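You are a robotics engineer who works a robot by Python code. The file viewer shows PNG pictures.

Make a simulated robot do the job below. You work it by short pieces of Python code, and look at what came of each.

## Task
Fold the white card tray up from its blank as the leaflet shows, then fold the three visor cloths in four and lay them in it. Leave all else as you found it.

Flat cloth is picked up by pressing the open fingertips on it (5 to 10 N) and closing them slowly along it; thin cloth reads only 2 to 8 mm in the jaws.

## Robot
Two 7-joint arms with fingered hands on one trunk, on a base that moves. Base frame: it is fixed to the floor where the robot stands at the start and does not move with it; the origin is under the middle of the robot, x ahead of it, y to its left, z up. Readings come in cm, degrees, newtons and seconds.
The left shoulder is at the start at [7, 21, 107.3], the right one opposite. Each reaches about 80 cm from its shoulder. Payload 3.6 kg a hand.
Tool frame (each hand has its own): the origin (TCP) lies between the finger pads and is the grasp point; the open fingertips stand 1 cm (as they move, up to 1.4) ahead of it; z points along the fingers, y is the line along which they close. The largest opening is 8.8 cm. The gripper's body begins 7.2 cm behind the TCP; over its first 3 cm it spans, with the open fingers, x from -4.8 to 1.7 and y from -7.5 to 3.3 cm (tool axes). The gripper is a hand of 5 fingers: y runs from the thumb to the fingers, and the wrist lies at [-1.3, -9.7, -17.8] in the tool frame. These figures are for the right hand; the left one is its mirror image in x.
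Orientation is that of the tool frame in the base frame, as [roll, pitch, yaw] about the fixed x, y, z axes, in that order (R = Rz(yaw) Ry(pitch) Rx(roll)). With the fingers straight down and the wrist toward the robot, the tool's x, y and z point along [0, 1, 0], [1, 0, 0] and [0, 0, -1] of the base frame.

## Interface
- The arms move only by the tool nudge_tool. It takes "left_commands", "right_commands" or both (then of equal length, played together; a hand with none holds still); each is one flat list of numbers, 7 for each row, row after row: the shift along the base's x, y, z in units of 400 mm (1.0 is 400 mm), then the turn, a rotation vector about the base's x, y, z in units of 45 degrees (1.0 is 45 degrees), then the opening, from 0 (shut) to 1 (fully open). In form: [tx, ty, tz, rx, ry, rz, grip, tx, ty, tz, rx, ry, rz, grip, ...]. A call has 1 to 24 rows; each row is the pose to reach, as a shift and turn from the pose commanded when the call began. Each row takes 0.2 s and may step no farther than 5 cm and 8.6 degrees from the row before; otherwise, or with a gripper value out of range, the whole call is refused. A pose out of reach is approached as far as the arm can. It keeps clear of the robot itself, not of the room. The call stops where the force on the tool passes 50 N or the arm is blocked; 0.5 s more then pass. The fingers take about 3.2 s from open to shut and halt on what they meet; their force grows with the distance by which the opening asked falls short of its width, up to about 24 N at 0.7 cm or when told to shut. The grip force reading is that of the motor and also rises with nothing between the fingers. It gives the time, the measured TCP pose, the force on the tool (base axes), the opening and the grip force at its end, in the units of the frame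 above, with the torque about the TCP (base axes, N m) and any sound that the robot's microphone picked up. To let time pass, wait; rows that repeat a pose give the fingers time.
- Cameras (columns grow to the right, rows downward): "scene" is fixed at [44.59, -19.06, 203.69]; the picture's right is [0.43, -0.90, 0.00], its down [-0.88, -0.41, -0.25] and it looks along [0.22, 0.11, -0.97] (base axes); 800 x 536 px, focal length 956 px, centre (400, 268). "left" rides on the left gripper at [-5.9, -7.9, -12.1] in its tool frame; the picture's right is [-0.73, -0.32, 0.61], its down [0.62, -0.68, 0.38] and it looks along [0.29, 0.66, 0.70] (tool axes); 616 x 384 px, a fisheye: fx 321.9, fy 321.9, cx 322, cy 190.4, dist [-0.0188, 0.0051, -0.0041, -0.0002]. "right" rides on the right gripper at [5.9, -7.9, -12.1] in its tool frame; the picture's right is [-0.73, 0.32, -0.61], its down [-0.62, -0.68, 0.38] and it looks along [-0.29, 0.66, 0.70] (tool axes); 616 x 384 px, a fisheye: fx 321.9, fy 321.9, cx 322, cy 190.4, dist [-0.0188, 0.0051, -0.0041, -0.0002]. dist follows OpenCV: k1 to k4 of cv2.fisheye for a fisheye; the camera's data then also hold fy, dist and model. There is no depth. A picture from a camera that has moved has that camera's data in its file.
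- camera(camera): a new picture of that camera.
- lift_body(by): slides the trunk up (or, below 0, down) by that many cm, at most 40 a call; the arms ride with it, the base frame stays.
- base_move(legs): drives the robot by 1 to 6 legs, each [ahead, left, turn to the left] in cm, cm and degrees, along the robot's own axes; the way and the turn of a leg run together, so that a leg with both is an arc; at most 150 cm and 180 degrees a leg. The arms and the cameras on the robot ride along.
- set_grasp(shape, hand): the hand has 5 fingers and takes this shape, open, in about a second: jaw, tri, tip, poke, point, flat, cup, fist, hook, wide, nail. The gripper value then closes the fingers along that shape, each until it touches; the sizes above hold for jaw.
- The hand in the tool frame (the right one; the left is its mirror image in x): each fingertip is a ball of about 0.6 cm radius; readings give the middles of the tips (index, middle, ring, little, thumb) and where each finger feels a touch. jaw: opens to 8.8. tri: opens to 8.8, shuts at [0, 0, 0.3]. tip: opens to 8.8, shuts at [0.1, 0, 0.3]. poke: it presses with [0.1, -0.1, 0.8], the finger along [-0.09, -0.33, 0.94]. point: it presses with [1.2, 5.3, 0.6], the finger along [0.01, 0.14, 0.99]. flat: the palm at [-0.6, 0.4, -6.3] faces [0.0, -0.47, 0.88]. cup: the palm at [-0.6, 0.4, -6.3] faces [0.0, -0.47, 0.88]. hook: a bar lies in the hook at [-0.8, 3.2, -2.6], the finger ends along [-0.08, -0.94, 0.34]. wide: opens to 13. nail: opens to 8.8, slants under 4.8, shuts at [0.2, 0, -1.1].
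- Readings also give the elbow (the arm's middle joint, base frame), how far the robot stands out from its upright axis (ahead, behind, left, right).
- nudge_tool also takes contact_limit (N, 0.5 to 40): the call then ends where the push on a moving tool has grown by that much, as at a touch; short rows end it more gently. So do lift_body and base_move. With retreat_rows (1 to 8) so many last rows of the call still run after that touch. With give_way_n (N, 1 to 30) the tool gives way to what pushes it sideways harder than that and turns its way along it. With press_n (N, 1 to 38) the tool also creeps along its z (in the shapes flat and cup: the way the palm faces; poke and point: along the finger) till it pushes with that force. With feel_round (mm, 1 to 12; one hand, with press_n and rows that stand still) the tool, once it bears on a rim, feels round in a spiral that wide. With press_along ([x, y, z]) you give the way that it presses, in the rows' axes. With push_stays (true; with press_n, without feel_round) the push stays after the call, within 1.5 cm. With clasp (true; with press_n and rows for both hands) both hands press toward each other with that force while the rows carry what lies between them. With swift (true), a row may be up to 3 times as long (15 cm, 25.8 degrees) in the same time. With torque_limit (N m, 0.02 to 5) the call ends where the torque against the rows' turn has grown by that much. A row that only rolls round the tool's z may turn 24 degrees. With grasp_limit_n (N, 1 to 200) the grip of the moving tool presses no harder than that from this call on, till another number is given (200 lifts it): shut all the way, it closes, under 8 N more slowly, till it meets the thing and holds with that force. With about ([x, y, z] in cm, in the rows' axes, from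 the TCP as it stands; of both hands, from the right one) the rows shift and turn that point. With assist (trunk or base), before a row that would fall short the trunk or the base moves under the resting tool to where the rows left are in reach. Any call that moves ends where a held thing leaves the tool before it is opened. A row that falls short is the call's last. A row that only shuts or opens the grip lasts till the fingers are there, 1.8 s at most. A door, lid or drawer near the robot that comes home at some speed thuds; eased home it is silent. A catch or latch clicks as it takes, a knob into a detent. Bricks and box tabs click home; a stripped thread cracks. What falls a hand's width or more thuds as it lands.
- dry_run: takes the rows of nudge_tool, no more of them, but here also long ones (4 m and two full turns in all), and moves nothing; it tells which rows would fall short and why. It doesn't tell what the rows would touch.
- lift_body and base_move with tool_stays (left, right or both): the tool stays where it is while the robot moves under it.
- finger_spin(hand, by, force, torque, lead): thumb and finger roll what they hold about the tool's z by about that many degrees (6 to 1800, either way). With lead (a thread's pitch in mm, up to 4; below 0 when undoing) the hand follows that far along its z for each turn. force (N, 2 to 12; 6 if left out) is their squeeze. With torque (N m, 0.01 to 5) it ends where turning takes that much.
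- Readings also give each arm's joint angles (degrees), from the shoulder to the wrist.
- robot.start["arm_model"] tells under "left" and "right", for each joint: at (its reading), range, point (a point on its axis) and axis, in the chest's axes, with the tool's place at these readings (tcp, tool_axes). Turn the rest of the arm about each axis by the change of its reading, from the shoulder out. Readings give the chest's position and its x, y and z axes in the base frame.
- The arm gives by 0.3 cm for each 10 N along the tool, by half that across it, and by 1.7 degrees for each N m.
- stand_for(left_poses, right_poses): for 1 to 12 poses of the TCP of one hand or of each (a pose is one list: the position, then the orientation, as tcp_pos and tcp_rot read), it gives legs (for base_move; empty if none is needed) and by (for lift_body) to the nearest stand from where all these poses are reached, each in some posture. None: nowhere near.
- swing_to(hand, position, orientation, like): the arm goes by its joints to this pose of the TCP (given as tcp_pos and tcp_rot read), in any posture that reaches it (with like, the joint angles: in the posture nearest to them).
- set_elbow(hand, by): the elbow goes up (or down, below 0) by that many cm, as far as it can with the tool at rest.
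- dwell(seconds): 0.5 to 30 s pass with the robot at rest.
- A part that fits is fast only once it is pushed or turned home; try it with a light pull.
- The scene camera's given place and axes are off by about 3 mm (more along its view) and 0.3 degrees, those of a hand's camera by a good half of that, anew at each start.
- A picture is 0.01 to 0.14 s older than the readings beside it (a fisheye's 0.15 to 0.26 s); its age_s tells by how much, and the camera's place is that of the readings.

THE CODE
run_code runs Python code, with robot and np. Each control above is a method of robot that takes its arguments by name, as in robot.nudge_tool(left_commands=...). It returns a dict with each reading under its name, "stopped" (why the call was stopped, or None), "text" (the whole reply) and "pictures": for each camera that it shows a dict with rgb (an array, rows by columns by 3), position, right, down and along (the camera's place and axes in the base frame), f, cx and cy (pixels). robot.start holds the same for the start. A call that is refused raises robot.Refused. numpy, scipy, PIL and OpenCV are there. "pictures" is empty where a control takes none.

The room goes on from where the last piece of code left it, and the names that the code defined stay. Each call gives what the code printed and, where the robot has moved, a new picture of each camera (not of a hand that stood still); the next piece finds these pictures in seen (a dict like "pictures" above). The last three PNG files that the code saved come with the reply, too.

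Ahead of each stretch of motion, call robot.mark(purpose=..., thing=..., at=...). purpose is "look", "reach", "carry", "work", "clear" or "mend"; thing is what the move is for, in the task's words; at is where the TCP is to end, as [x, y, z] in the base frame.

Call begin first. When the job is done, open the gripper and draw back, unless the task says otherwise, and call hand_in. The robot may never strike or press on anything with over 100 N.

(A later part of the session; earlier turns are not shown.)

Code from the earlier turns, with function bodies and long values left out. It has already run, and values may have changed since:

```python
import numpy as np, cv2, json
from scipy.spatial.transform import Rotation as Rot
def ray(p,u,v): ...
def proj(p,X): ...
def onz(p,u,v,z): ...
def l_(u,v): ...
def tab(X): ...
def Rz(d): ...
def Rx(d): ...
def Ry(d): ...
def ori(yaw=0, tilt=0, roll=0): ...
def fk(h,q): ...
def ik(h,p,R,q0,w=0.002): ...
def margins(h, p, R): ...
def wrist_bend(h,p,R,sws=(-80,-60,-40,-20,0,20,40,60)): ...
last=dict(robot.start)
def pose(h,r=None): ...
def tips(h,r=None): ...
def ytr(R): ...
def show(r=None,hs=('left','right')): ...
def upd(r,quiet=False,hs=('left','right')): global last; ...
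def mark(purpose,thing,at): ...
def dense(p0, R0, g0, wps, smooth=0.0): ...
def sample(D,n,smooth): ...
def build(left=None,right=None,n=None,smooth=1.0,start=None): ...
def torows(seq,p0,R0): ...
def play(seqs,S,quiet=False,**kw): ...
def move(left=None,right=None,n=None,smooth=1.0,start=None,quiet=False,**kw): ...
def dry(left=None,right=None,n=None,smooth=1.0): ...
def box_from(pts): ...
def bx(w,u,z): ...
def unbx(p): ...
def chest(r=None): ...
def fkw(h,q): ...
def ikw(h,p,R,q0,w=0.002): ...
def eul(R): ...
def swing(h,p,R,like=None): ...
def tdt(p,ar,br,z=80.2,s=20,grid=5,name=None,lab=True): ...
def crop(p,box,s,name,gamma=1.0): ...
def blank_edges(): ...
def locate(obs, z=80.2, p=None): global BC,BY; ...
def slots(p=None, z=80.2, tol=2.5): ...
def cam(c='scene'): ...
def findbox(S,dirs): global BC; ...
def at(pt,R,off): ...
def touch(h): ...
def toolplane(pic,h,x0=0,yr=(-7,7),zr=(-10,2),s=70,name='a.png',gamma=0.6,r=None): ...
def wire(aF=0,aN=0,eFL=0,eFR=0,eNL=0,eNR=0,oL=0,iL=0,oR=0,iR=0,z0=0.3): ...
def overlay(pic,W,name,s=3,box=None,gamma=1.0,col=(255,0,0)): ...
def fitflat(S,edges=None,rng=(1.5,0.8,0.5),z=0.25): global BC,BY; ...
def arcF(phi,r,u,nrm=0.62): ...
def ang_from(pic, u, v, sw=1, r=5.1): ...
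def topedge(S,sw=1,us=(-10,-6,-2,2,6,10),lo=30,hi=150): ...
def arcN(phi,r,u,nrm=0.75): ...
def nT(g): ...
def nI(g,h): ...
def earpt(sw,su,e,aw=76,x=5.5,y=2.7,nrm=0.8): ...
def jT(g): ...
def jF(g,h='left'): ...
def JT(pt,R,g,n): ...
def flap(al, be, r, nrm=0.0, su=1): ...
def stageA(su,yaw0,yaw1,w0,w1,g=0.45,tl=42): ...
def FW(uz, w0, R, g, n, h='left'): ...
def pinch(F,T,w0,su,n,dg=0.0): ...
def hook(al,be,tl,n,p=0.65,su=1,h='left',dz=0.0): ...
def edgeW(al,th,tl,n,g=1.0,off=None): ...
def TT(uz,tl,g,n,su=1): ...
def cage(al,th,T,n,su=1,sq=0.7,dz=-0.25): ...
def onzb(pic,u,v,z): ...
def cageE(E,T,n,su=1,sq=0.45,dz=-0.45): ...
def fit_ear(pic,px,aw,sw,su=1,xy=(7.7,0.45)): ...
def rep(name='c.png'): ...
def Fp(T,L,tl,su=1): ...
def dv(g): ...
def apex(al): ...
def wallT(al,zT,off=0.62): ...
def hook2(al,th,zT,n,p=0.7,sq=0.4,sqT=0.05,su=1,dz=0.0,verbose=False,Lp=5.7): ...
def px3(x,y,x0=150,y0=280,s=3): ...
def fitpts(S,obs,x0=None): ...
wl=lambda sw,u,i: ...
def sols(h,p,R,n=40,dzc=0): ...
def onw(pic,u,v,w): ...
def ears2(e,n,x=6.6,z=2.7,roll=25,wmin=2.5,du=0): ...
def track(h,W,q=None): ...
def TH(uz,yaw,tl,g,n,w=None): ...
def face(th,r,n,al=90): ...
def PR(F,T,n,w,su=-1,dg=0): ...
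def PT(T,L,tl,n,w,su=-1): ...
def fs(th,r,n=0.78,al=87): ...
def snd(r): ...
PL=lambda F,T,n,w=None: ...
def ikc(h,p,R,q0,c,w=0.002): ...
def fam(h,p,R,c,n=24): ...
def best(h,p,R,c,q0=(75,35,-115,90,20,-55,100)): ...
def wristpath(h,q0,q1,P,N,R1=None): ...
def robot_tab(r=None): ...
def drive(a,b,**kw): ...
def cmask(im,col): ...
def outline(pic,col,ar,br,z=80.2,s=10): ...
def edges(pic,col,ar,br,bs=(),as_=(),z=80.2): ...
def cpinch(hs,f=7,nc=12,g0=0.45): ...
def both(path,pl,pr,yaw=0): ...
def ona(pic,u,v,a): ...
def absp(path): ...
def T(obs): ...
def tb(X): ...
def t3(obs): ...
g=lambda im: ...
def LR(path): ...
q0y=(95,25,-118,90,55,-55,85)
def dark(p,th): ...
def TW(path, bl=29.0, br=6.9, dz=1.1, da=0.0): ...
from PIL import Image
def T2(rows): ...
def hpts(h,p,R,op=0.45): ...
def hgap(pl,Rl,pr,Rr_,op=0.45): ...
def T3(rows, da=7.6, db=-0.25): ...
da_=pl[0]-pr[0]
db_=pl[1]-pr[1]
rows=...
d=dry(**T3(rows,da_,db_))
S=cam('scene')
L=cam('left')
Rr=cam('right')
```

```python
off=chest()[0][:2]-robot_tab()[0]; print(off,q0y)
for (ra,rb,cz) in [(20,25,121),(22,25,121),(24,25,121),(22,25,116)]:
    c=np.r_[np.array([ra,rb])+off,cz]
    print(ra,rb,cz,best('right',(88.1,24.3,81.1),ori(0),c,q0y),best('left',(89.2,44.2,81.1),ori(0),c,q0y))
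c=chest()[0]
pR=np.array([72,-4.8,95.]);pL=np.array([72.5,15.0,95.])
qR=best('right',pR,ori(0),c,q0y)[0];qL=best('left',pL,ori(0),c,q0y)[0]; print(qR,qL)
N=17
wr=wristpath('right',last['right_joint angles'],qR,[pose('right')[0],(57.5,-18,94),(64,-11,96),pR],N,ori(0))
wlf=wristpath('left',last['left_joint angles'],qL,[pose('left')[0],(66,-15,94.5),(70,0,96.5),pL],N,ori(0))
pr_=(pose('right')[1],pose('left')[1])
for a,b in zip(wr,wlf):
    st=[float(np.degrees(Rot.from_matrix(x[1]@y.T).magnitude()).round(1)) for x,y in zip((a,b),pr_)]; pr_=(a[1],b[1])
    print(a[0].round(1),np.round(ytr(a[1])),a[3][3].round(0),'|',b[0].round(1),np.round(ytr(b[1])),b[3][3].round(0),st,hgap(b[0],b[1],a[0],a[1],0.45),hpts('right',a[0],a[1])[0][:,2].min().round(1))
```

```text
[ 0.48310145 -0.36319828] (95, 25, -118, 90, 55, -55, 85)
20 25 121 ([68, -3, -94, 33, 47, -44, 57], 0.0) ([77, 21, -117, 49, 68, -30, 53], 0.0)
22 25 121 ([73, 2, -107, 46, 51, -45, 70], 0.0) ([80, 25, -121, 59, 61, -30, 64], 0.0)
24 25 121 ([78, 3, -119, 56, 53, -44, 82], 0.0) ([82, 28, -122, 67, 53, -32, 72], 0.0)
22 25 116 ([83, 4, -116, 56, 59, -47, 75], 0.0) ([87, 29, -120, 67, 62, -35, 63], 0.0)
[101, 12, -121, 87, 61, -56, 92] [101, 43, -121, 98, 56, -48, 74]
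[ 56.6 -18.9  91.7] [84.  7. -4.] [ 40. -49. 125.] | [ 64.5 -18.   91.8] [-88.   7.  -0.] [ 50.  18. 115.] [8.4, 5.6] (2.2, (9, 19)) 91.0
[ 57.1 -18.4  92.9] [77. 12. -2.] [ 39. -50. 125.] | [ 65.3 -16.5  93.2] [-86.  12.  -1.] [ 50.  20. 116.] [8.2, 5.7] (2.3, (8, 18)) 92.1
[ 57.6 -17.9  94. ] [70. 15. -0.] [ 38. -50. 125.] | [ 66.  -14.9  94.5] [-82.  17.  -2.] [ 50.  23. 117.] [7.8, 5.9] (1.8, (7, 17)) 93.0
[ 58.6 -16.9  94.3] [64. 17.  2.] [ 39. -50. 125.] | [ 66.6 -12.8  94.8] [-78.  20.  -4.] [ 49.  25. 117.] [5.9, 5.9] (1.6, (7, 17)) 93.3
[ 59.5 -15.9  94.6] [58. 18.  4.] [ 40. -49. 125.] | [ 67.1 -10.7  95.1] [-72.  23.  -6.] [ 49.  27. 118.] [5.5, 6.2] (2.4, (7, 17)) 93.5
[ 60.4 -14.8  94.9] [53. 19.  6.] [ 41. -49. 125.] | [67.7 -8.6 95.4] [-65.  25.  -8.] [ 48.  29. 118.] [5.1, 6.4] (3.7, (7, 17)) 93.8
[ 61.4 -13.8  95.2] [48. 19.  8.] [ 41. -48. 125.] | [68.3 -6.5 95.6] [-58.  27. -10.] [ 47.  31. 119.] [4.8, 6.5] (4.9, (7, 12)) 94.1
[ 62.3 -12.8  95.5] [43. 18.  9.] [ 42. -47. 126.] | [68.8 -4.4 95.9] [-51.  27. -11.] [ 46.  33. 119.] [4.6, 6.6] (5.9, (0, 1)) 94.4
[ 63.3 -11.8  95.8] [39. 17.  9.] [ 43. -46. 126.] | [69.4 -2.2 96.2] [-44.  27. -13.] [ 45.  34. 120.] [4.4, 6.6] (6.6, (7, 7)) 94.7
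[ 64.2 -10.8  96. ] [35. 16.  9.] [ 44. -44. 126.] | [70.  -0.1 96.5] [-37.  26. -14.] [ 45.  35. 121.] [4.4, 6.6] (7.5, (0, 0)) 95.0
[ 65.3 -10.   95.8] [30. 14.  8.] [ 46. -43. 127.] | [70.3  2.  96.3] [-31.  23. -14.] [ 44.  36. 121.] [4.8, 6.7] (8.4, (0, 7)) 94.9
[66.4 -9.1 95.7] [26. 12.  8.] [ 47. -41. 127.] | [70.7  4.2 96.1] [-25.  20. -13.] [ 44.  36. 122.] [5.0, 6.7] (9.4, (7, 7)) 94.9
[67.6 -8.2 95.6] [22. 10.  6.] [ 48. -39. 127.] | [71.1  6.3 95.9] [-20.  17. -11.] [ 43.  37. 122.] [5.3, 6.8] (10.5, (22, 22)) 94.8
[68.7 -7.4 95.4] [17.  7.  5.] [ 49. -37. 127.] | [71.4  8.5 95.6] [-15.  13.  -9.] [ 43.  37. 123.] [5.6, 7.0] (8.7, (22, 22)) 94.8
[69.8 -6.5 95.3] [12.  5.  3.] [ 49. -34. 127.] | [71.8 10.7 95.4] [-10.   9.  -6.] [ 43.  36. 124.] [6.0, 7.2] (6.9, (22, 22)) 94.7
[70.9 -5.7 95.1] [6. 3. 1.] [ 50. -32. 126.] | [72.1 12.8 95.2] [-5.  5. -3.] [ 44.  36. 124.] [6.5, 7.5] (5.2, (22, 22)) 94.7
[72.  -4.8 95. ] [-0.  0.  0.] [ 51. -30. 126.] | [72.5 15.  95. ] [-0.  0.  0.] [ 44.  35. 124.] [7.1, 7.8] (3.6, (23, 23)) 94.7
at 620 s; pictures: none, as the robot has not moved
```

```python
wr=wristpath('right',last['right_joint angles'],qR,[pose('right')[0],(56.8,-18,94),(63.5,-11,96),pR],N,ori(0))
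wlf=wristpath('left',last['left_joint angles'],qL,[pose('left')[0],(67.3,-15,94.5),(70.5,0,96.5),pL],N,ori(0))
print([hgap(b[0],b[1],a[0],a[1],0.45)[0] for a,b in zip(wr,wlf)])
WR_=[(o[0],o[1],0.45,-1.12) for o in wr]; WL_=[(o[0],o[1],0.45,-1.12) for o in wlf]
d=dry(left=WL_,right=WR_)
if d['text'].startswith('every'):
    mark('reach','orange visor cloth',(88.1,24.3,81.6))
    r=move(left=WL_,right=WR_)
    if not r['stopped']:
        r=drive(23,25)
```

```text
[2.7, 3.2, 3.5, 3.0, 3.2, 4.1, 5.3, 6.3, 6.9, 7.6, 8.4, 9.4, 10.4, 8.6, 6.8, 5.1, 3.6]
20 rows: every row is in reach
left fingertips at the last pose, as now bent (base frame): [[64.9, 39.9, 94.7], [64.5, 41.3, 94.7], [64.0, 42.6, 95.0], [63.7, 43.8, 96.0], [60.2, 38.8, 94.7]]
right fingertips at the last pose, as now bent (base frame): [[71.1, 22.2, 94.6], [71.6, 20.9, 94.7], [72.1, 19.4, 95.0], [72.8, 18.4, 96.0], [66.7, 20.0, 94.8]]
t 625.5 stopped None | robot [13.69, 0.4, 20.8] chest z 121.67
  * left joints allow a turn about the tool's z of [20.0, -90.0]
  * right joints allow a turn about the tool's z of [70.0, -30.0]
  left [72.41 15.08 95.02] [-0.   0.   0.1] F [-0.4 -0.  -0.9] w 3.88 gf 0.1 elb [ 45.  31. 132.] q [117, 31, -147, 99, 58, -33, 91]
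  right [71.93 -4.73 95.09] [-0.2 -0.4 -0.2] F [-0.5 -0.5 -0.1] w 3.84 gf 0.0 elb [ 49. -23. 133.] q [115, -1, -143, 88, 74, -38, 103]
t 628.1 stopped None | robot [13.18, 30.95, 20.6] chest z 121.67
  left [82.42 44.08 94.96] [-0.  -0.1  0. ] F [-0.3 -0.3 -0.9] w 3.88 gf 0.0 elb [ 55.  60. 132.] q [117, 31, -147, 99, 58, -33, 91]
  right [81.97 24.25 95.04] [-0.2 -0.4 -0.1] F [-1.  -0.6  0.2] w 3.84 gf 0.0 elb [ 59.   5. 132.] q [115, 0, -143, 88, 73, -38, 103]
SOUND []
(array([23.2267637 , 24.33376971]), 0.0)
at 628 s; pictures: scene, right, left
```

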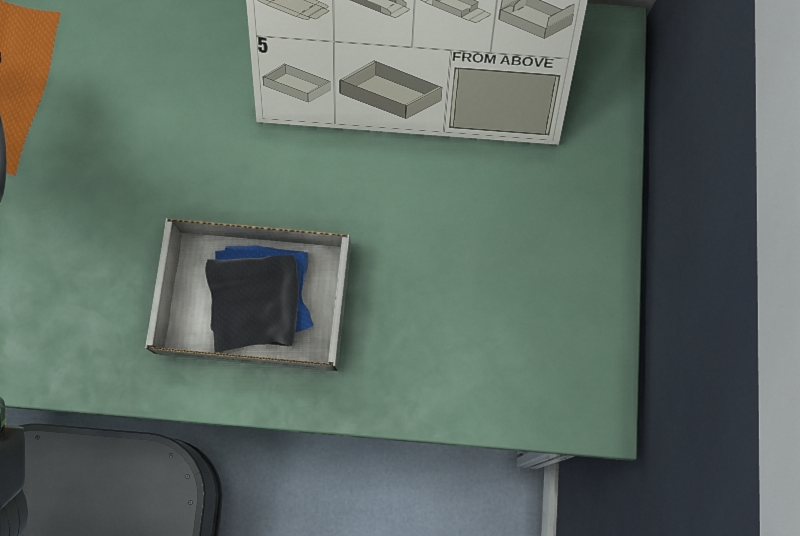

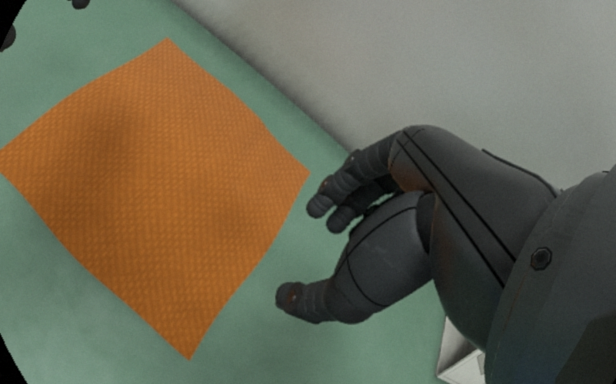

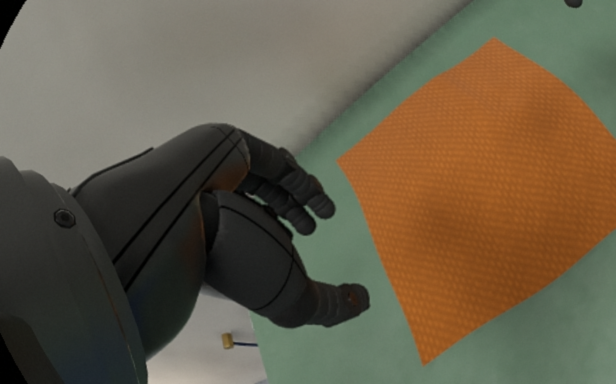

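```python
S=seen['scene'];L=seen['left'];Rr=seen['right']
Image.fromarray(np.hstack([tdt(p,(72,106),(17,52),z=80.25,s=16) for p in (L,Rr)])).save('td.png')
g_=tdt(S,(48,73),(-26,3),z=82,s=30); Image.fromarray(g(g_)).save('tray.png')
print('L',[tab(onz(L,u,v,80.25)).round(1).tolist() for u,v in[(424,366),(337,161),(493,38)]])
print('R',[tab(onz(Rr,u,v,80.25)).round(1).tolist() for u,v in[(190,360),(310,172),(168,38)]])
```

```text
L [[76.8, 47.8, 80.2], [101.8, 45.9, 80.2], [100.4, 21.4, 80.2]]
R [[75.4, 23.0, 80.2], [100.1, 21.3, 80.2], [101.7, 45.5, 80.2]]
at 628 s; pictures: td.png, tray.png
```

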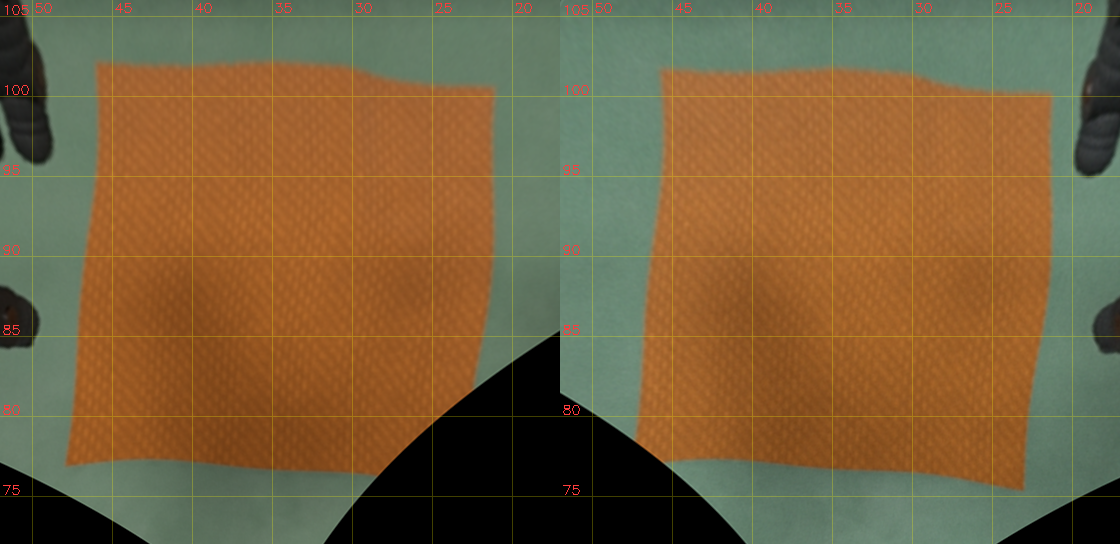

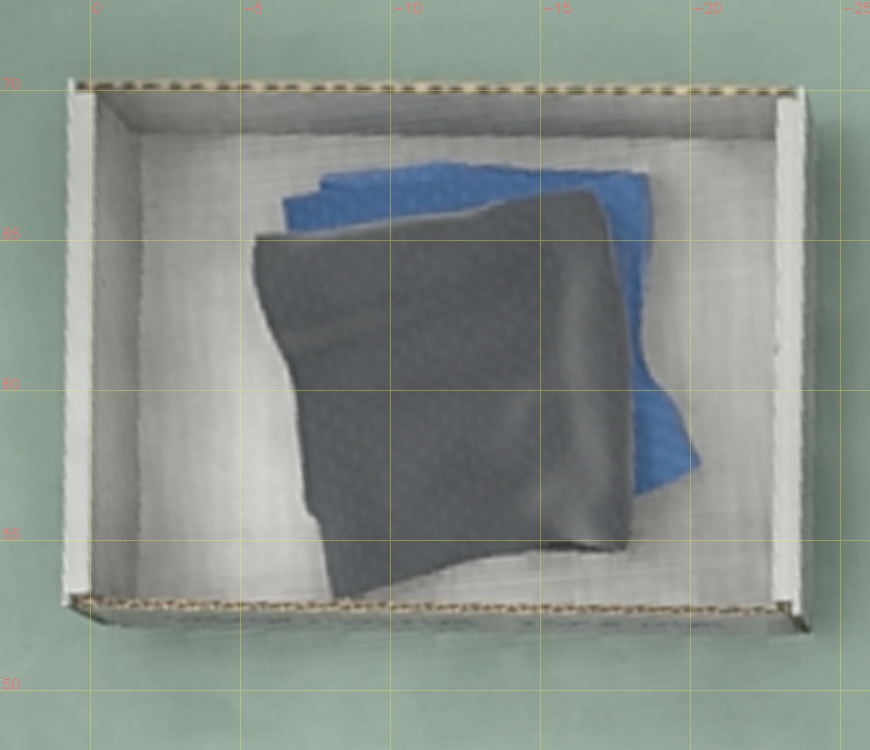

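```python
RO=ori(-3.6,1.5)
pR=np.array([87.95,24.4,81.6]);pL=np.array([89.3,43.9,81.6])
WR_=[(pR+[-0.8,0,5],ori(-3,1),0.5,-4),(pR,RO,0.5,-4)];WL_=[(pL+[-0.8,0,5],ori(-3,1),0.5,-4),(pL,RO,0.5,-4)]
d=dry(left=WL_,right=WR_)
if d['text'].startswith('every'):
    r=move(left=WL_,right=WR_)
    mark('work','orange visor cloth (pinch up)',(87.95,24.4,81.0))
    r=cpinch(('left','right'),f=7.5,nc=14,g0=0.5)
    pl=pose('left')[0];pr=pose('right')[0]
    mark('carry','orange visor cloth',(87.9,24.4,86))
    r=move(left=[(np.array([pl[0],pl[1],86]),RO,0,-6)],right=[(np.array([pr[0],pr[1],86]),RO,0,-6)])
```

```text
8 rows: every row is in reach
left fingertips at the last pose, as now bent (base frame): [[70.7, 72.7, 81.4], [70.3, 74.0, 81.4], [70.0, 75.4, 81.7], [69.7, 76.6, 82.7], [65.7, 71.7, 81.2]]
right fingertips at the last pose, as now bent (base frame): [[76.1, 55.0, 81.3], [76.5, 53.6, 81.4], [76.9, 52.2, 81.7], [77.4, 51.1, 82.7], [71.3, 53.0, 81.2]]
t 630.4 stopped None | robot [13.18, 30.94, 20.6] chest z 121.65
  * left joints allow a turn about the tool's z of [10.0, -70.0]
  * right joints allow a turn about the tool's z of [30.0, -30.0]
  left [89.25 43.78 81.65] [-3.9  1.5 -0.1] F [-0.3 -0.2 -0.5] w 4.31 gf 0.0 elb [ 58.  57. 116.] q [82, 28, -122, 64, 54, -28, 68]
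  right [87.92 24.27 81.6 ] [-3.5  1.4 -0.1] F [-0.6  0.3  0.8] w 4.31 gf 0.1 elb [ 60.   5. 114.] q [78, 1, -118, 53, 51, -46, 85]
t 638.6 stopped None | robot [13.18, 30.94, 20.6] chest z 121.66
  * left_mean force [0.15, -0.12, 6.74]
  * left_touch [[-0.49, 1.02, 0.93], None, None, None, None]
  * right_mean force [-0.16, -0.45, 6.67]
  * left joints allow a turn about the tool's z of [10.0, -70.0]
  * right joints allow a turn about the tool's z of [30.0, -30.0]
  left [89.34 43.57 80.98] [-3.8  1.8 -0.3] F [-1.1 -1.5  8.8] w 0.28 gf 24.0 elb [ 58.  57. 115.] q [80, 27, -121, 62, 54, -27, 67]
  right [87.94 24.22 81.01] [-3.6  1.8  0.1] F [0.4 0.3 7.3] w 0.22 gf 23.9 elb [ 60.   6. 113.] q [76, 1, -118, 50, 51, -45, 85]
  touch idx off [-0.34  0.08  0.63] box [29.61 54.36  0.09] centre [29.53 54.71  0.71]
  left [[90.28, 43.36, 80.71], [89.96, 44.49, 80.88], [89.96, 45.8, 80.96], [90.17, 47.13, 81.97], [89.38, 43.68, 80.98]]
  no touch
  right [[88.81, 24.87, 80.73], [88.59, 23.33, 80.72], [88.04, 21.94, 81.12], [88.15, 20.6, 82.05], [88.61, 24.25, 81.31]]
t 640.6 stopped None | robot [13.18, 30.94, 20.6] chest z 121.65
  * left joints allow a turn about the tool's z of [10.0, -80.0]
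  * right joints allow a turn about the tool's z of [40.0, -30.0]
  left [89.28 43.8  85.53] [-3.3  1.3  0.3] F [-0.4 -0.9 -1.3] w 0.28 gf 24.2 elb [ 57.  59. 118.] q [86, 31, -120, 70, 56, -33, 66]
  right [87.9  24.29 85.61] [-3.5  1.4 -0.1] F [-0.4  1.2 -0.6] w 0.09 gf 24.0 elb [ 60.   3. 116.] q [82, 5, -115, 60, 52, -51, 85]
at 641 s; pictures: scene, right, left
```

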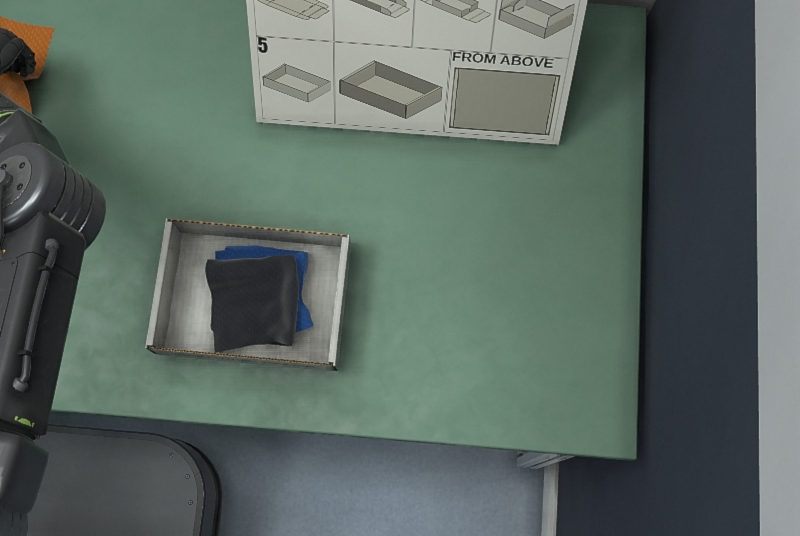

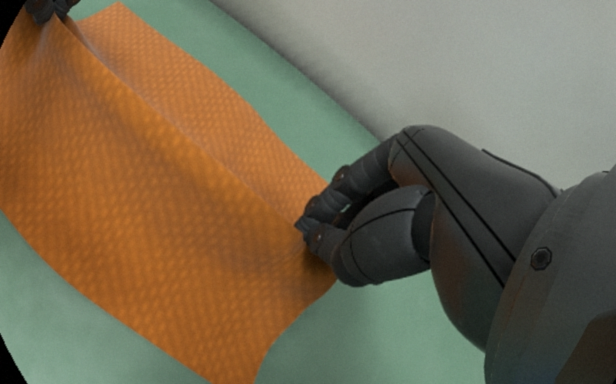

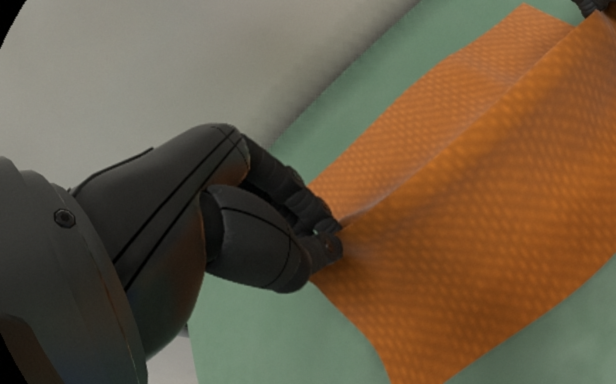

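```python
L=cam('left');Rr=cam('right')
crop(Rr,(240,170,380,300),7,'r.png',0.55)
crop(L,(270,170,410,300),7,'l.png',0.55)
for h in('left','right'): print(np.round(tips(h),2).tolist())
for (ra,rb,cz) in [(11,7.5,121.6),(11,12,121.6),(8,12,121.6)]:
    c=np.r_[np.array([ra,rb])+off,cz]; print(ra,rb)
    for a,z,t in[(41,94,0),(39.7,87,-21),(52,85,-21),(60,82,-25),(64,82,-46)]:
        print('  ',a,z,t,best('right',(a,8.2,z),ori(0,t),c,q0y),best('left',(a,27.7,z),ori(0,t),c,q0y))
```

```text
[[90.16, 43.31, 85.19], [90.02, 44.65, 85.28], [89.88, 46.03, 85.53], [89.88, 47.37, 86.59], [89.52, 43.81, 85.51]]
[[88.72, 25.01, 85.23], [88.59, 23.23, 85.35], [87.94, 21.99, 85.71], [88.09, 20.7, 86.59], [88.56, 24.33, 85.91]]
11 7.5
   41 94 0 ([118, -11, -128, 139, 56, -74, 157], 0.0) ([91, 69, -125, 143, 28, -66, 92], 7.7)
   39.7 87 -21 ([101, 1, -131, 128, 59, -62, 136], 0.0) ([85, 66, -126, 143, 39, -68, 90], 0.7)
   52 85 -21 ([93, 11, -125, 105, 65, -59, 106], 0.0) ([89, 54, -123, 119, 54, -57, 79], 0.0)
   60 82 -25 ([84, 9, -120, 80, 76, -56, 80], 0.0) ([87, 42, -122, 94, 71, -50, 63], 0.0)
   64 82 -46 ([77, -9, -124, 29, 118, -71, 34], 0.1) ([84, 23, -125, 55, 113, -64, 26], 0.0)
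11 12
   41 94 0 ([117, -5, -133, 143, 51, -75, 157], 1.3) ([99, 42, -133, 143, 32, -76, 116], 7.3)
   39.7 87 -21 ([100, 11, -133, 134, 52, -64, 134], 0.0) ([89, 51, -129, 143, 39, -71, 104], 0.4)
   52 85 -21 ([92, 20, -125, 111, 61, -60, 103], 0.0) ([90, 45, -124, 119, 54, -59, 87], 0.0)
   60 82 -25 ([84, 17, -119, 86, 73, -56, 79], 0.0) ([87, 36, -122, 94, 71, -51, 69], 0.0)
   64 82 -46 ([80, 0, -125, 41, 118, -67, 36], 0.0) ([83, 18, -125, 55, 114, -64, 30], 0.0)
8 12
   41 94 0 ([119, 0, -135, 142, 47, -71, 153], 0.0) ([100, 47, -131, 143, 32, -75, 111], 5.0)
   39.7 87 -21 ([99, 15, -131, 129, 55, -64, 126], 0.0) ([91, 51, -128, 139, 43, -68, 101], 0.0)
   52 85 -21 ([92, 19, -124, 104, 64, -58, 97], 0.0) ([90, 43, -122, 112, 58, -57, 82], 0.0)
   60 82 -25 ([83, 15, -117, 77, 76, -56, 71], 0.0) ([85, 33, -119, 86, 75, -52, 62], 0.0)
   64 82 -46 ([73, -10, -123, 13, 119, -75, 22], 0.5) ([80, 11, -125, 37, 119, -69, 21], 0.0)
at 641 s; pictures: r.png, l.png
```

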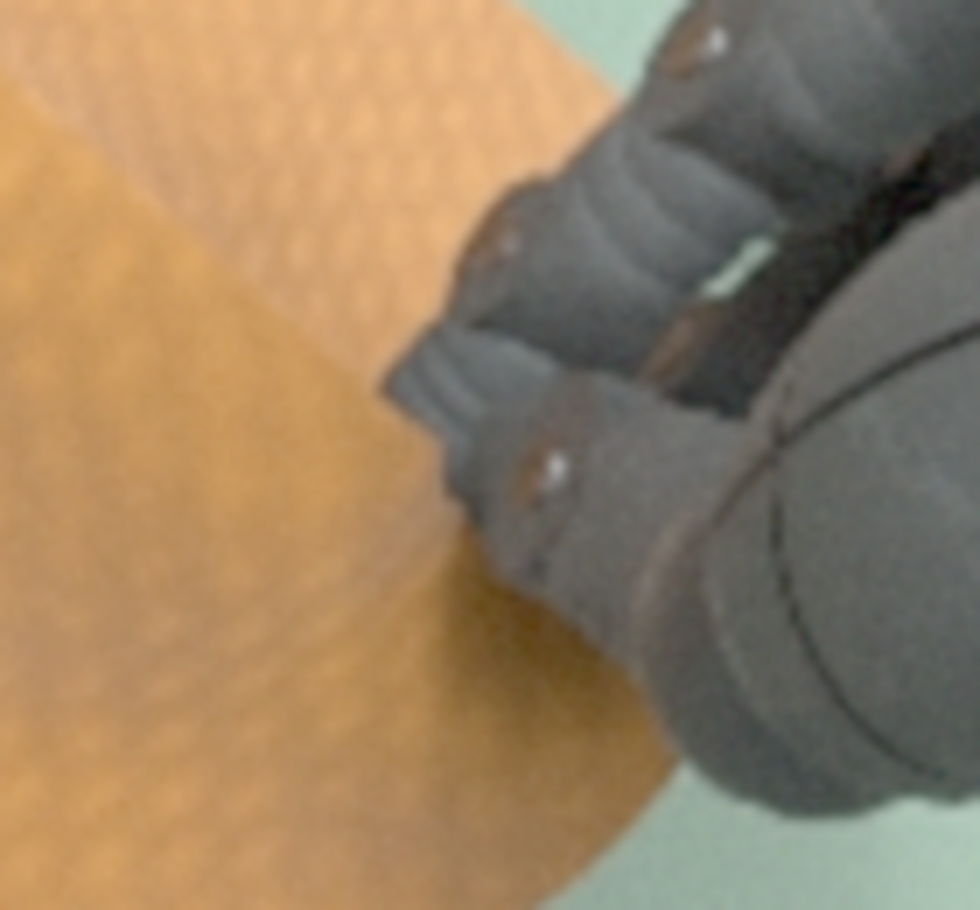

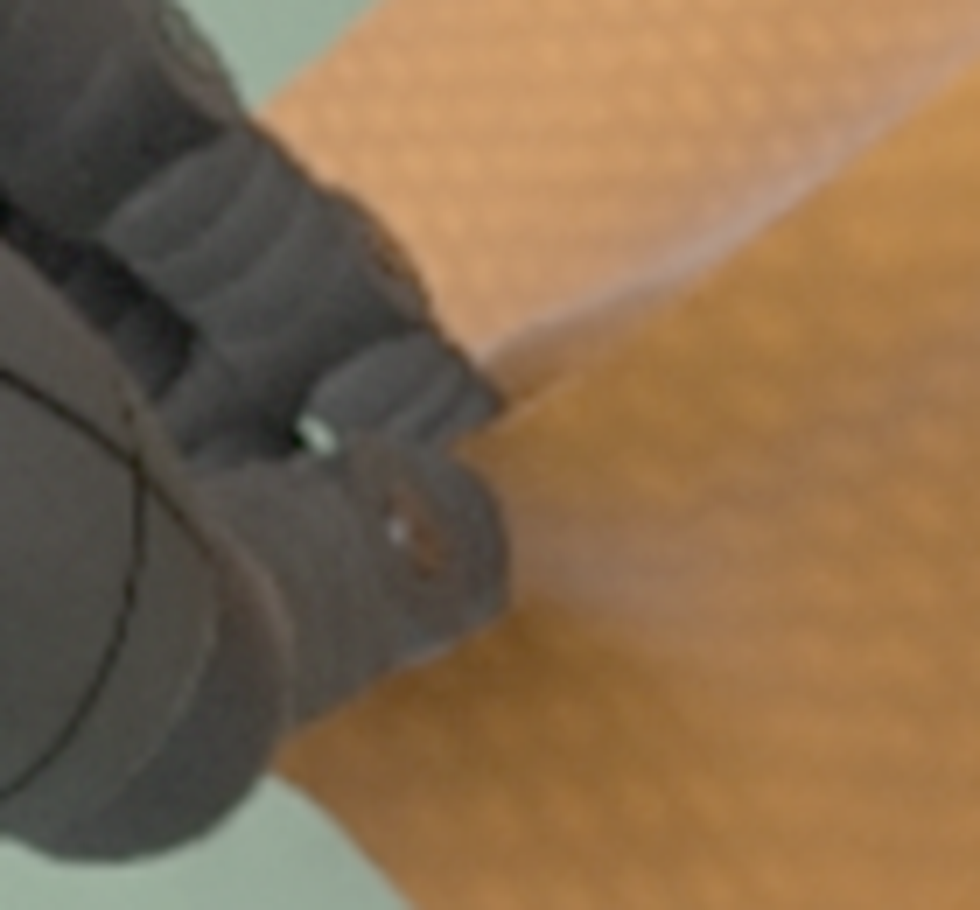

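```python
def T4(rows,sp=19.3):
    # rows: (a,b_mid,z,tilt,g,n[,yaw])
    WL=[];WR=[]
    for w in rows:
        a,b,z,t,gg,n=w[:6]; y=w[6] if len(w)>6 else 0; u=Rz(y)@np.array([0,sp/2,0]); p=np.array([a,b,z])
        WL.append((p+u,ori(y,t),gg,n));WR.append((p-u,ori(y,t),gg,n))
    return dict(left=WL,right=WR)
rows=[(88.6,34.05,91.0,1,0,-6,-4),(87.5,33.8,94.3,0,0,-4,-3),(83.5,33.0,95.3,0,0,-4,0)]
d=dry(**T4(rows))
if d['text'].startswith('every'):
    mark('carry','orange visor cloth',(60,8.2,82))
    r=move(**T4(rows))
```

```text
14 rows: every row is in reach
left fingertips at the last pose, as now bent (base frame): [[64.2, 69.2, 95.0], [63.5, 70.4, 95.1], [62.7, 71.6, 95.3], [62.4, 72.9, 96.3], [63.4, 69.4, 95.3]]
right fingertips at the last pose, as now bent (base frame): [[70.5, 52.2, 94.9], [71.0, 50.6, 95.0], [71.0, 49.2, 95.3], [71.6, 48.1, 96.3], [70.6, 51.6, 95.6]]
t 644.0 stopped None | robot [13.18, 30.95, 20.6] chest z 121.64
  * left joints allow a turn about the tool's z of [30.0, -90.0]
  * right joints allow a turn about the tool's z of [70.0, -110.0]
  left [83.51 42.66 95.35] [-0.   0.3  0.1] F [ 0.  -0.2 -1.2] w 0.28 gf 23.4 elb [ 55.  63. 125.] q [101, 40, -121, 96, 56, -48, 75]
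  right [83.55 23.3  95.31] [-0.1 -0.  -0.1] F [-0.8  0.1  0.1] w 0.09 gf 24.2 elb [ 60.  -2. 124.] q [96, 15, -113, 85, 58, -60, 86]
at 644 s; pictures: scene, right, left
```

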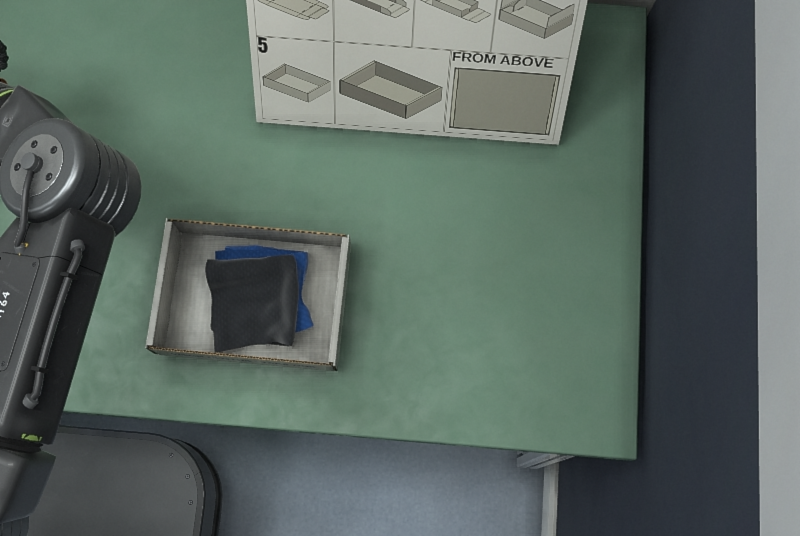

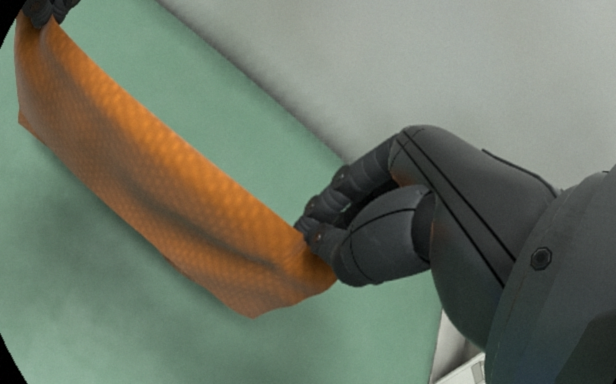

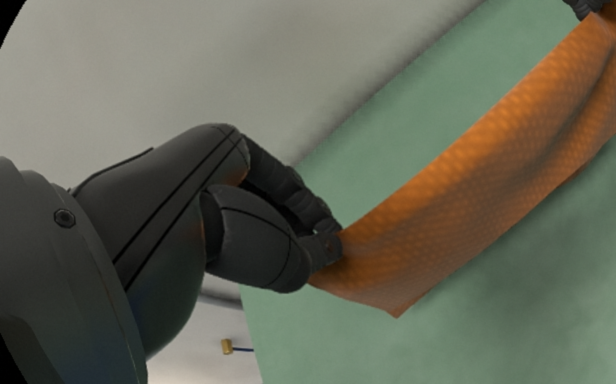

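```python
L=seen['left'];Rr=seen['right']
crop(Rr,(0,0,360,330),3,'r.png',0.6)
crop(L,(290,0,616,330),3,'l.png',0.6)
print(t3([(L,396,318),(Rr,18,122)]))
# match the lower edge between the two views
def oedge(p,pts): return [ray(p,u,v) for u,v in pts]
for u,v in [(60,160),(120,210),(180,268),(235,310),(253,319)]:
    out=[]
    for z in (81,82,83,84,85): 
        X=onz(Rr,u,v,z); out.append((z,tab(X)[:2].round(1).tolist(),proj(L,X).round(0).tolist()))
    print(out)
```

```text
(array([82.75, 46.29, 81.88]), [0.04, 0.04])
[(81, [83.5, 40.8], [449.0, 277.0]), (82, [83.2, 40.3], [451.0, 275.0]), (83, [82.9, 39.9], [455.0, 272.0]), (84, [82.6, 39.4], [458.0, 270.0]), (85, [82.3, 39.0], [461.0, 267.0])]
[(81, [84.0, 33.6], [513.0, 220.0]), (82, [83.6, 33.4], [515.0, 218.0]), (83, [83.3, 33.3], [518.0, 215.0]), (84, [83.0, 33.1], [521.0, 213.0]), (85, [82.7, 32.9], [524.0, 210.0])]
[(81, [83.3, 26.6], [575.0, 173.0]), (82, [83.0, 26.7], [577.0, 171.0]), (83, [82.7, 26.8], [579.0, 168.0]), (84, [82.4, 26.9], [582.0, 166.0]), (85, [82.1, 27.0], [584.0, 163.0])]
[(81, [83.0, 20.7], [616.0, 133.0]), (82, [82.7, 21.0], [618.0, 131.0]), (83, [82.4, 21.4], [620.0, 129.0]), (84, [82.1, 21.7], [622.0, 127.0]), (85, [81.8, 22.0], [624.0, 124.0])]
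[(81, [83.1, 18.8], [625.0, 120.0]), (82, [82.9, 19.2], [627.0, 118.0]), (83, [82.6, 19.6], [628.0, 116.0]), (84, [82.3, 20.0], [630.0, 113.0]), (85, [82.0, 20.4], [632.0, 111.0])]
at 644 s; pictures: r.png, l.png
```

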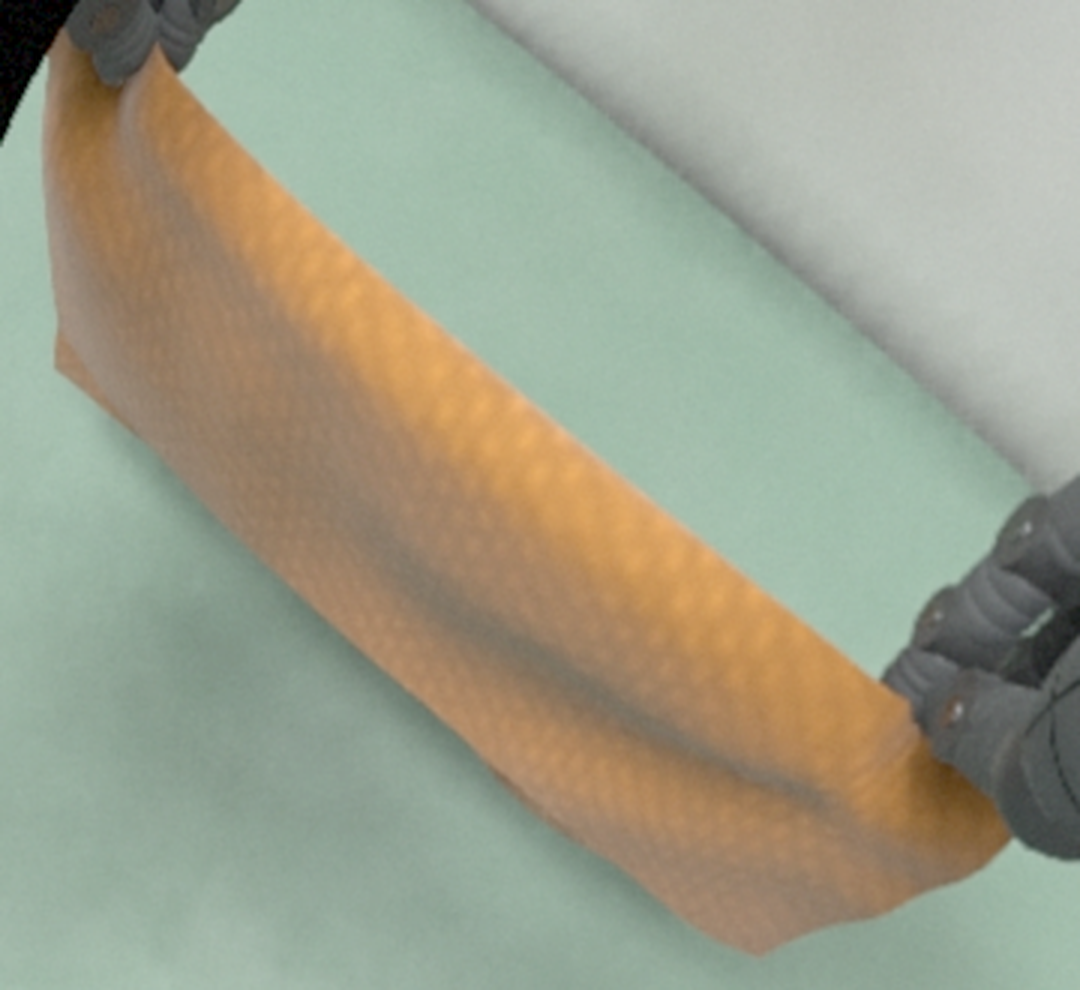

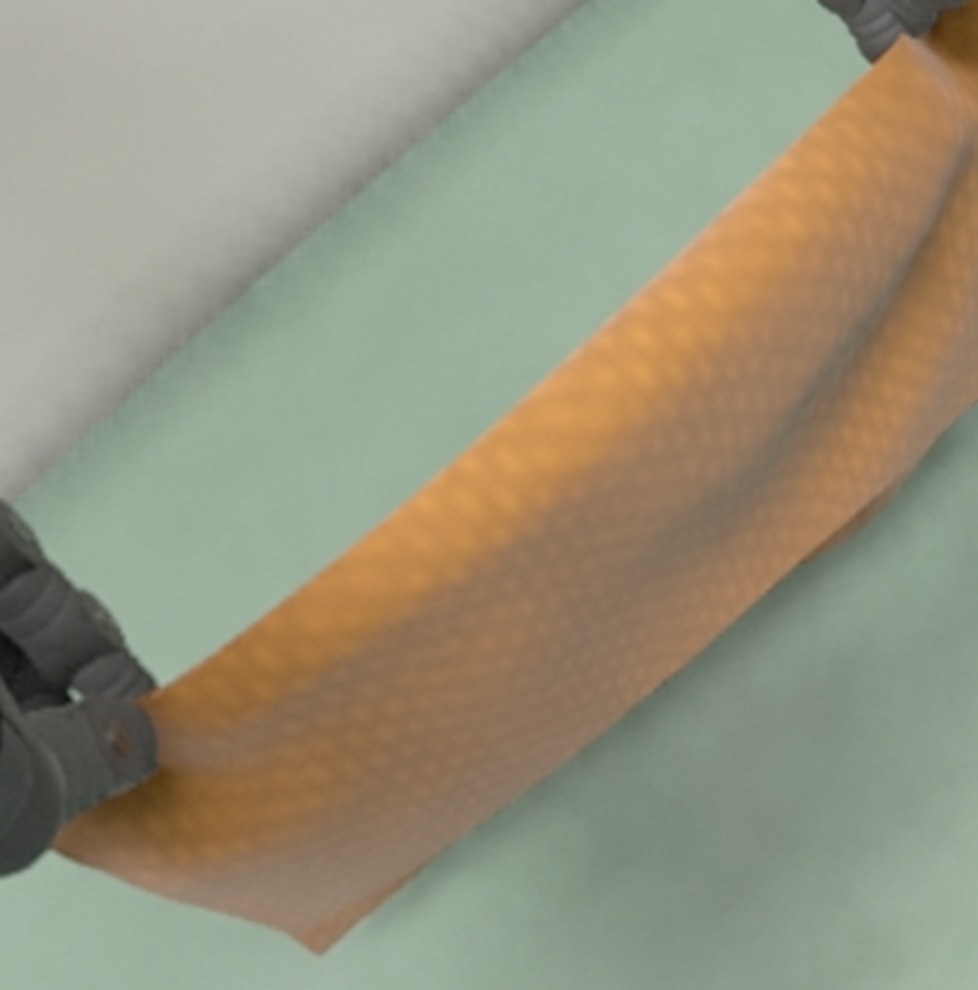

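```python
r=drive(13.2,9.3)
pl=pose('left')[0];pr=pose('right')[0]; pm=(pl+pr)/2; print(pm,pl-pr)
a0=pm[0]; bm=18.0
rows=[(a0-0.5,bm,93.5,0,0,-3),(a0-3.0,bm,92.5,3,0,-4),(a0-6.0,bm,90.6,7,0,-4)]
d=dry(**T4(rows))
if d['text'].startswith('every'):
    mark('work','orange visor cloth (first fold)',(60,8.35,82))
    r=move(**T4(rows))
S=cam('scene');L=cam('left');Rr=cam('right')
crop(Rr,(0,0,360,330),3,'r.png',0.6)
crop(L,(290,0,616,330),3,'l.png',0.6)
```

```text
t 647.5 stopped None | robot [8.67, 13.22, 20.9] chest z 121.64
  left [73.38 27.81 95.28] [-0.   0.1  0. ] F [-0.4 -0.5 -1. ] w 0.28 gf 23.4 elb [ 45.  48. 125.] q [101, 40, -121, 96, 56, -48, 75]
  right [73.35  8.52 95.29] [-0.1 -0.2 -0.1] F [-0.5 -0.   0.5] w 0.09 gf 24.3 elb [ 50. -17. 124.] q [96, 15, -113, 85, 58, -60, 86]
SOUND []
(array([12.76698277,  9.32423997]), 0.29999999999999716)
[73.36188806 18.16469116 95.285     ] [ 3.00161251e-02  1.92930454e+01 -1.00000000e-02]
11 rows: every row is in reach
left fingertips at the last pose, as now bent (base frame): [[54.3, 49.5, 90.4], [53.7, 50.6, 90.5], [52.9, 51.8, 90.7], [52.4, 53.0, 91.7], [53.5, 49.6, 90.6]]
right fingertips at the last pose, as now bent (base frame): [[60.6, 32.5, 90.3], [61.2, 30.9, 90.4], [61.1, 29.4, 90.6], [61.6, 28.2, 91.7], [60.8, 31.9, 91.0]]
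t 651.1 stopped None | robot [8.67, 13.22, 20.9] chest z 121.63
  * left joints allow a turn about the tool's z of [40.0, -120.0]
  * right joints allow a turn about the tool's z of [90.0, -60.0]
  left [67.35 27.58 90.69] [-0.   6.8  0.2] F [ 0.4 -0.4 -0.8] w 0.28 gf 24.0 elb [ 43.  51. 121.] q [93, 47, -122, 112, 29, -55, 95]
  right [67.31  8.33 90.69] [-0.1  6.9  0.1] F [-0.4  0.3  0.5] w 0.09 gf 24.1 elb [ 50. -18. 121.] q [91, 18, -118, 101, 37, -67, 106]
at 651 s; pictures: scene, right, left, r.png, l.png
```

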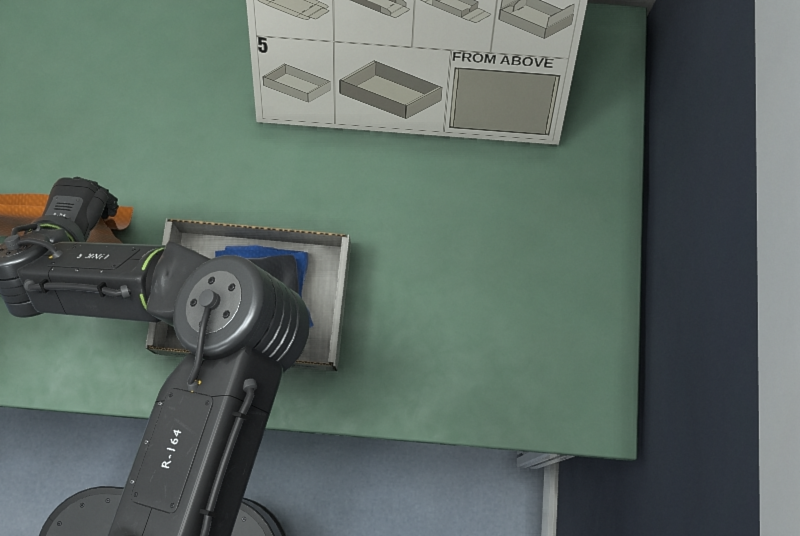

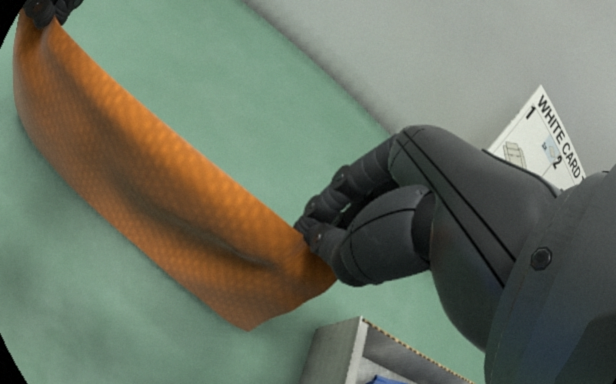

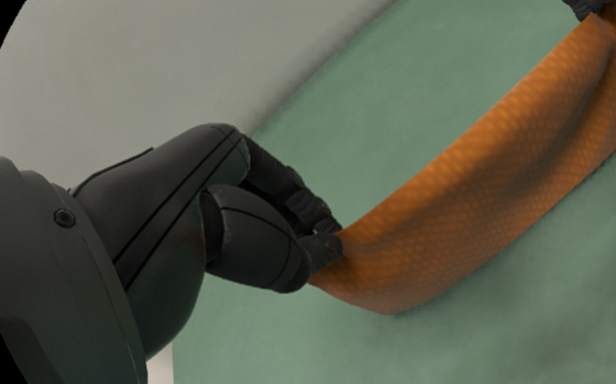

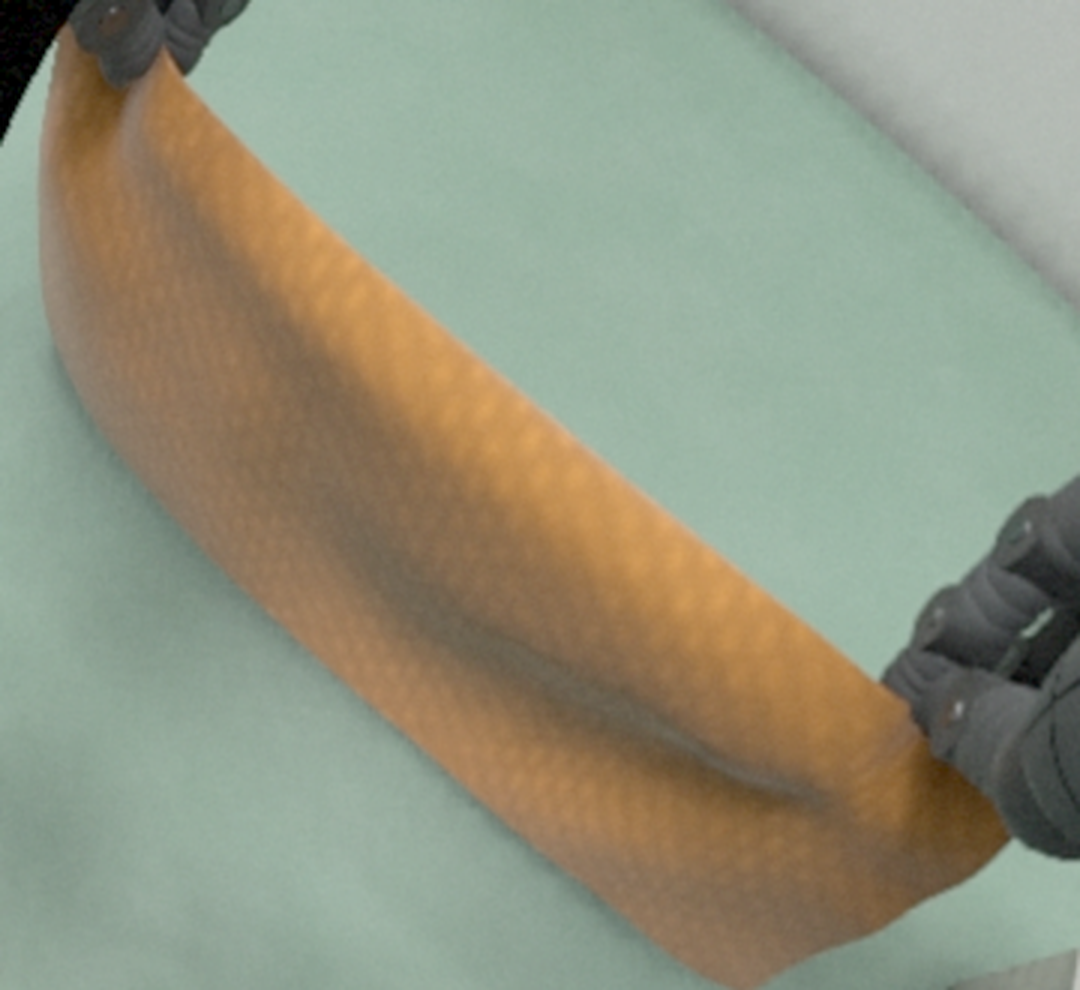

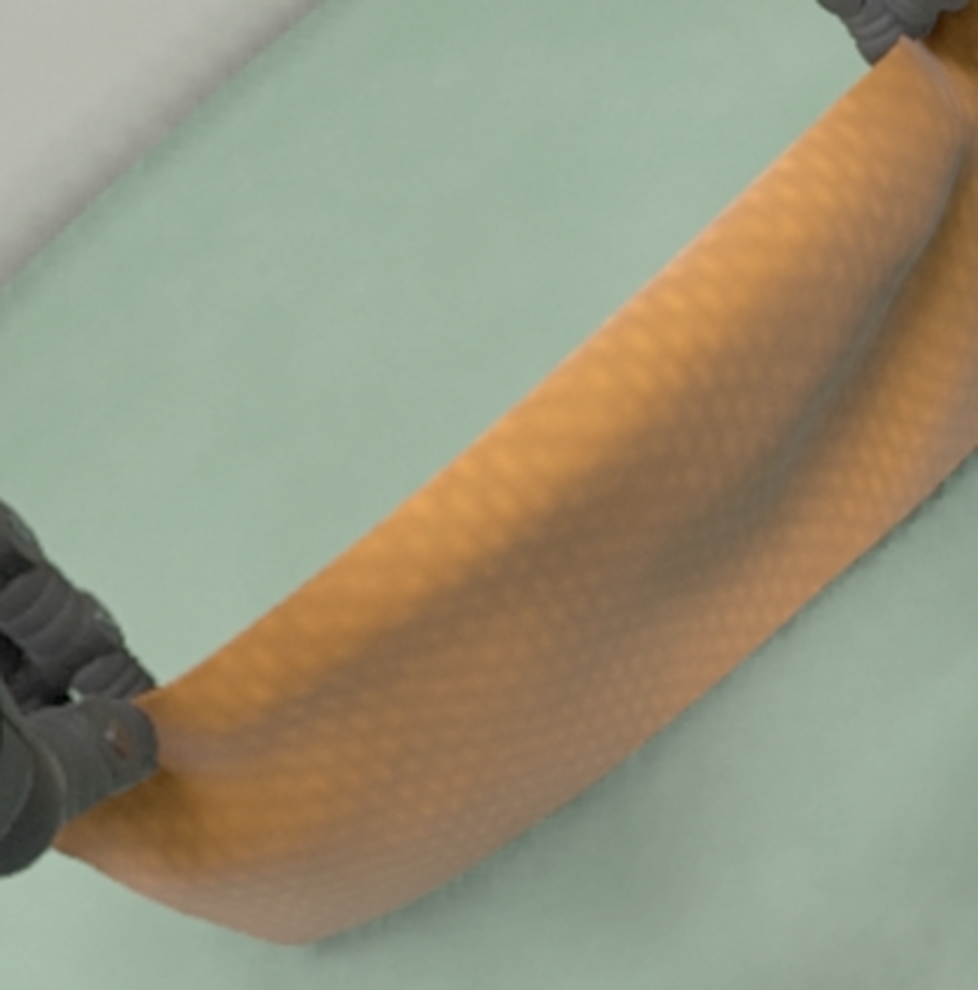

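```python
crop(S,(0,160,170,270),7,'s.png',0.8)
tdt(S,(58,78),(-2,26),z=80.4,s=35,name='td.png',grid=2)
print(t3([(Rr,248,331),(S,122,243)]))
```

```text
(array([66.02,  6.  , 81.55]), [0.51, 0.51])
at 651 s; pictures: s.png, td.png
```

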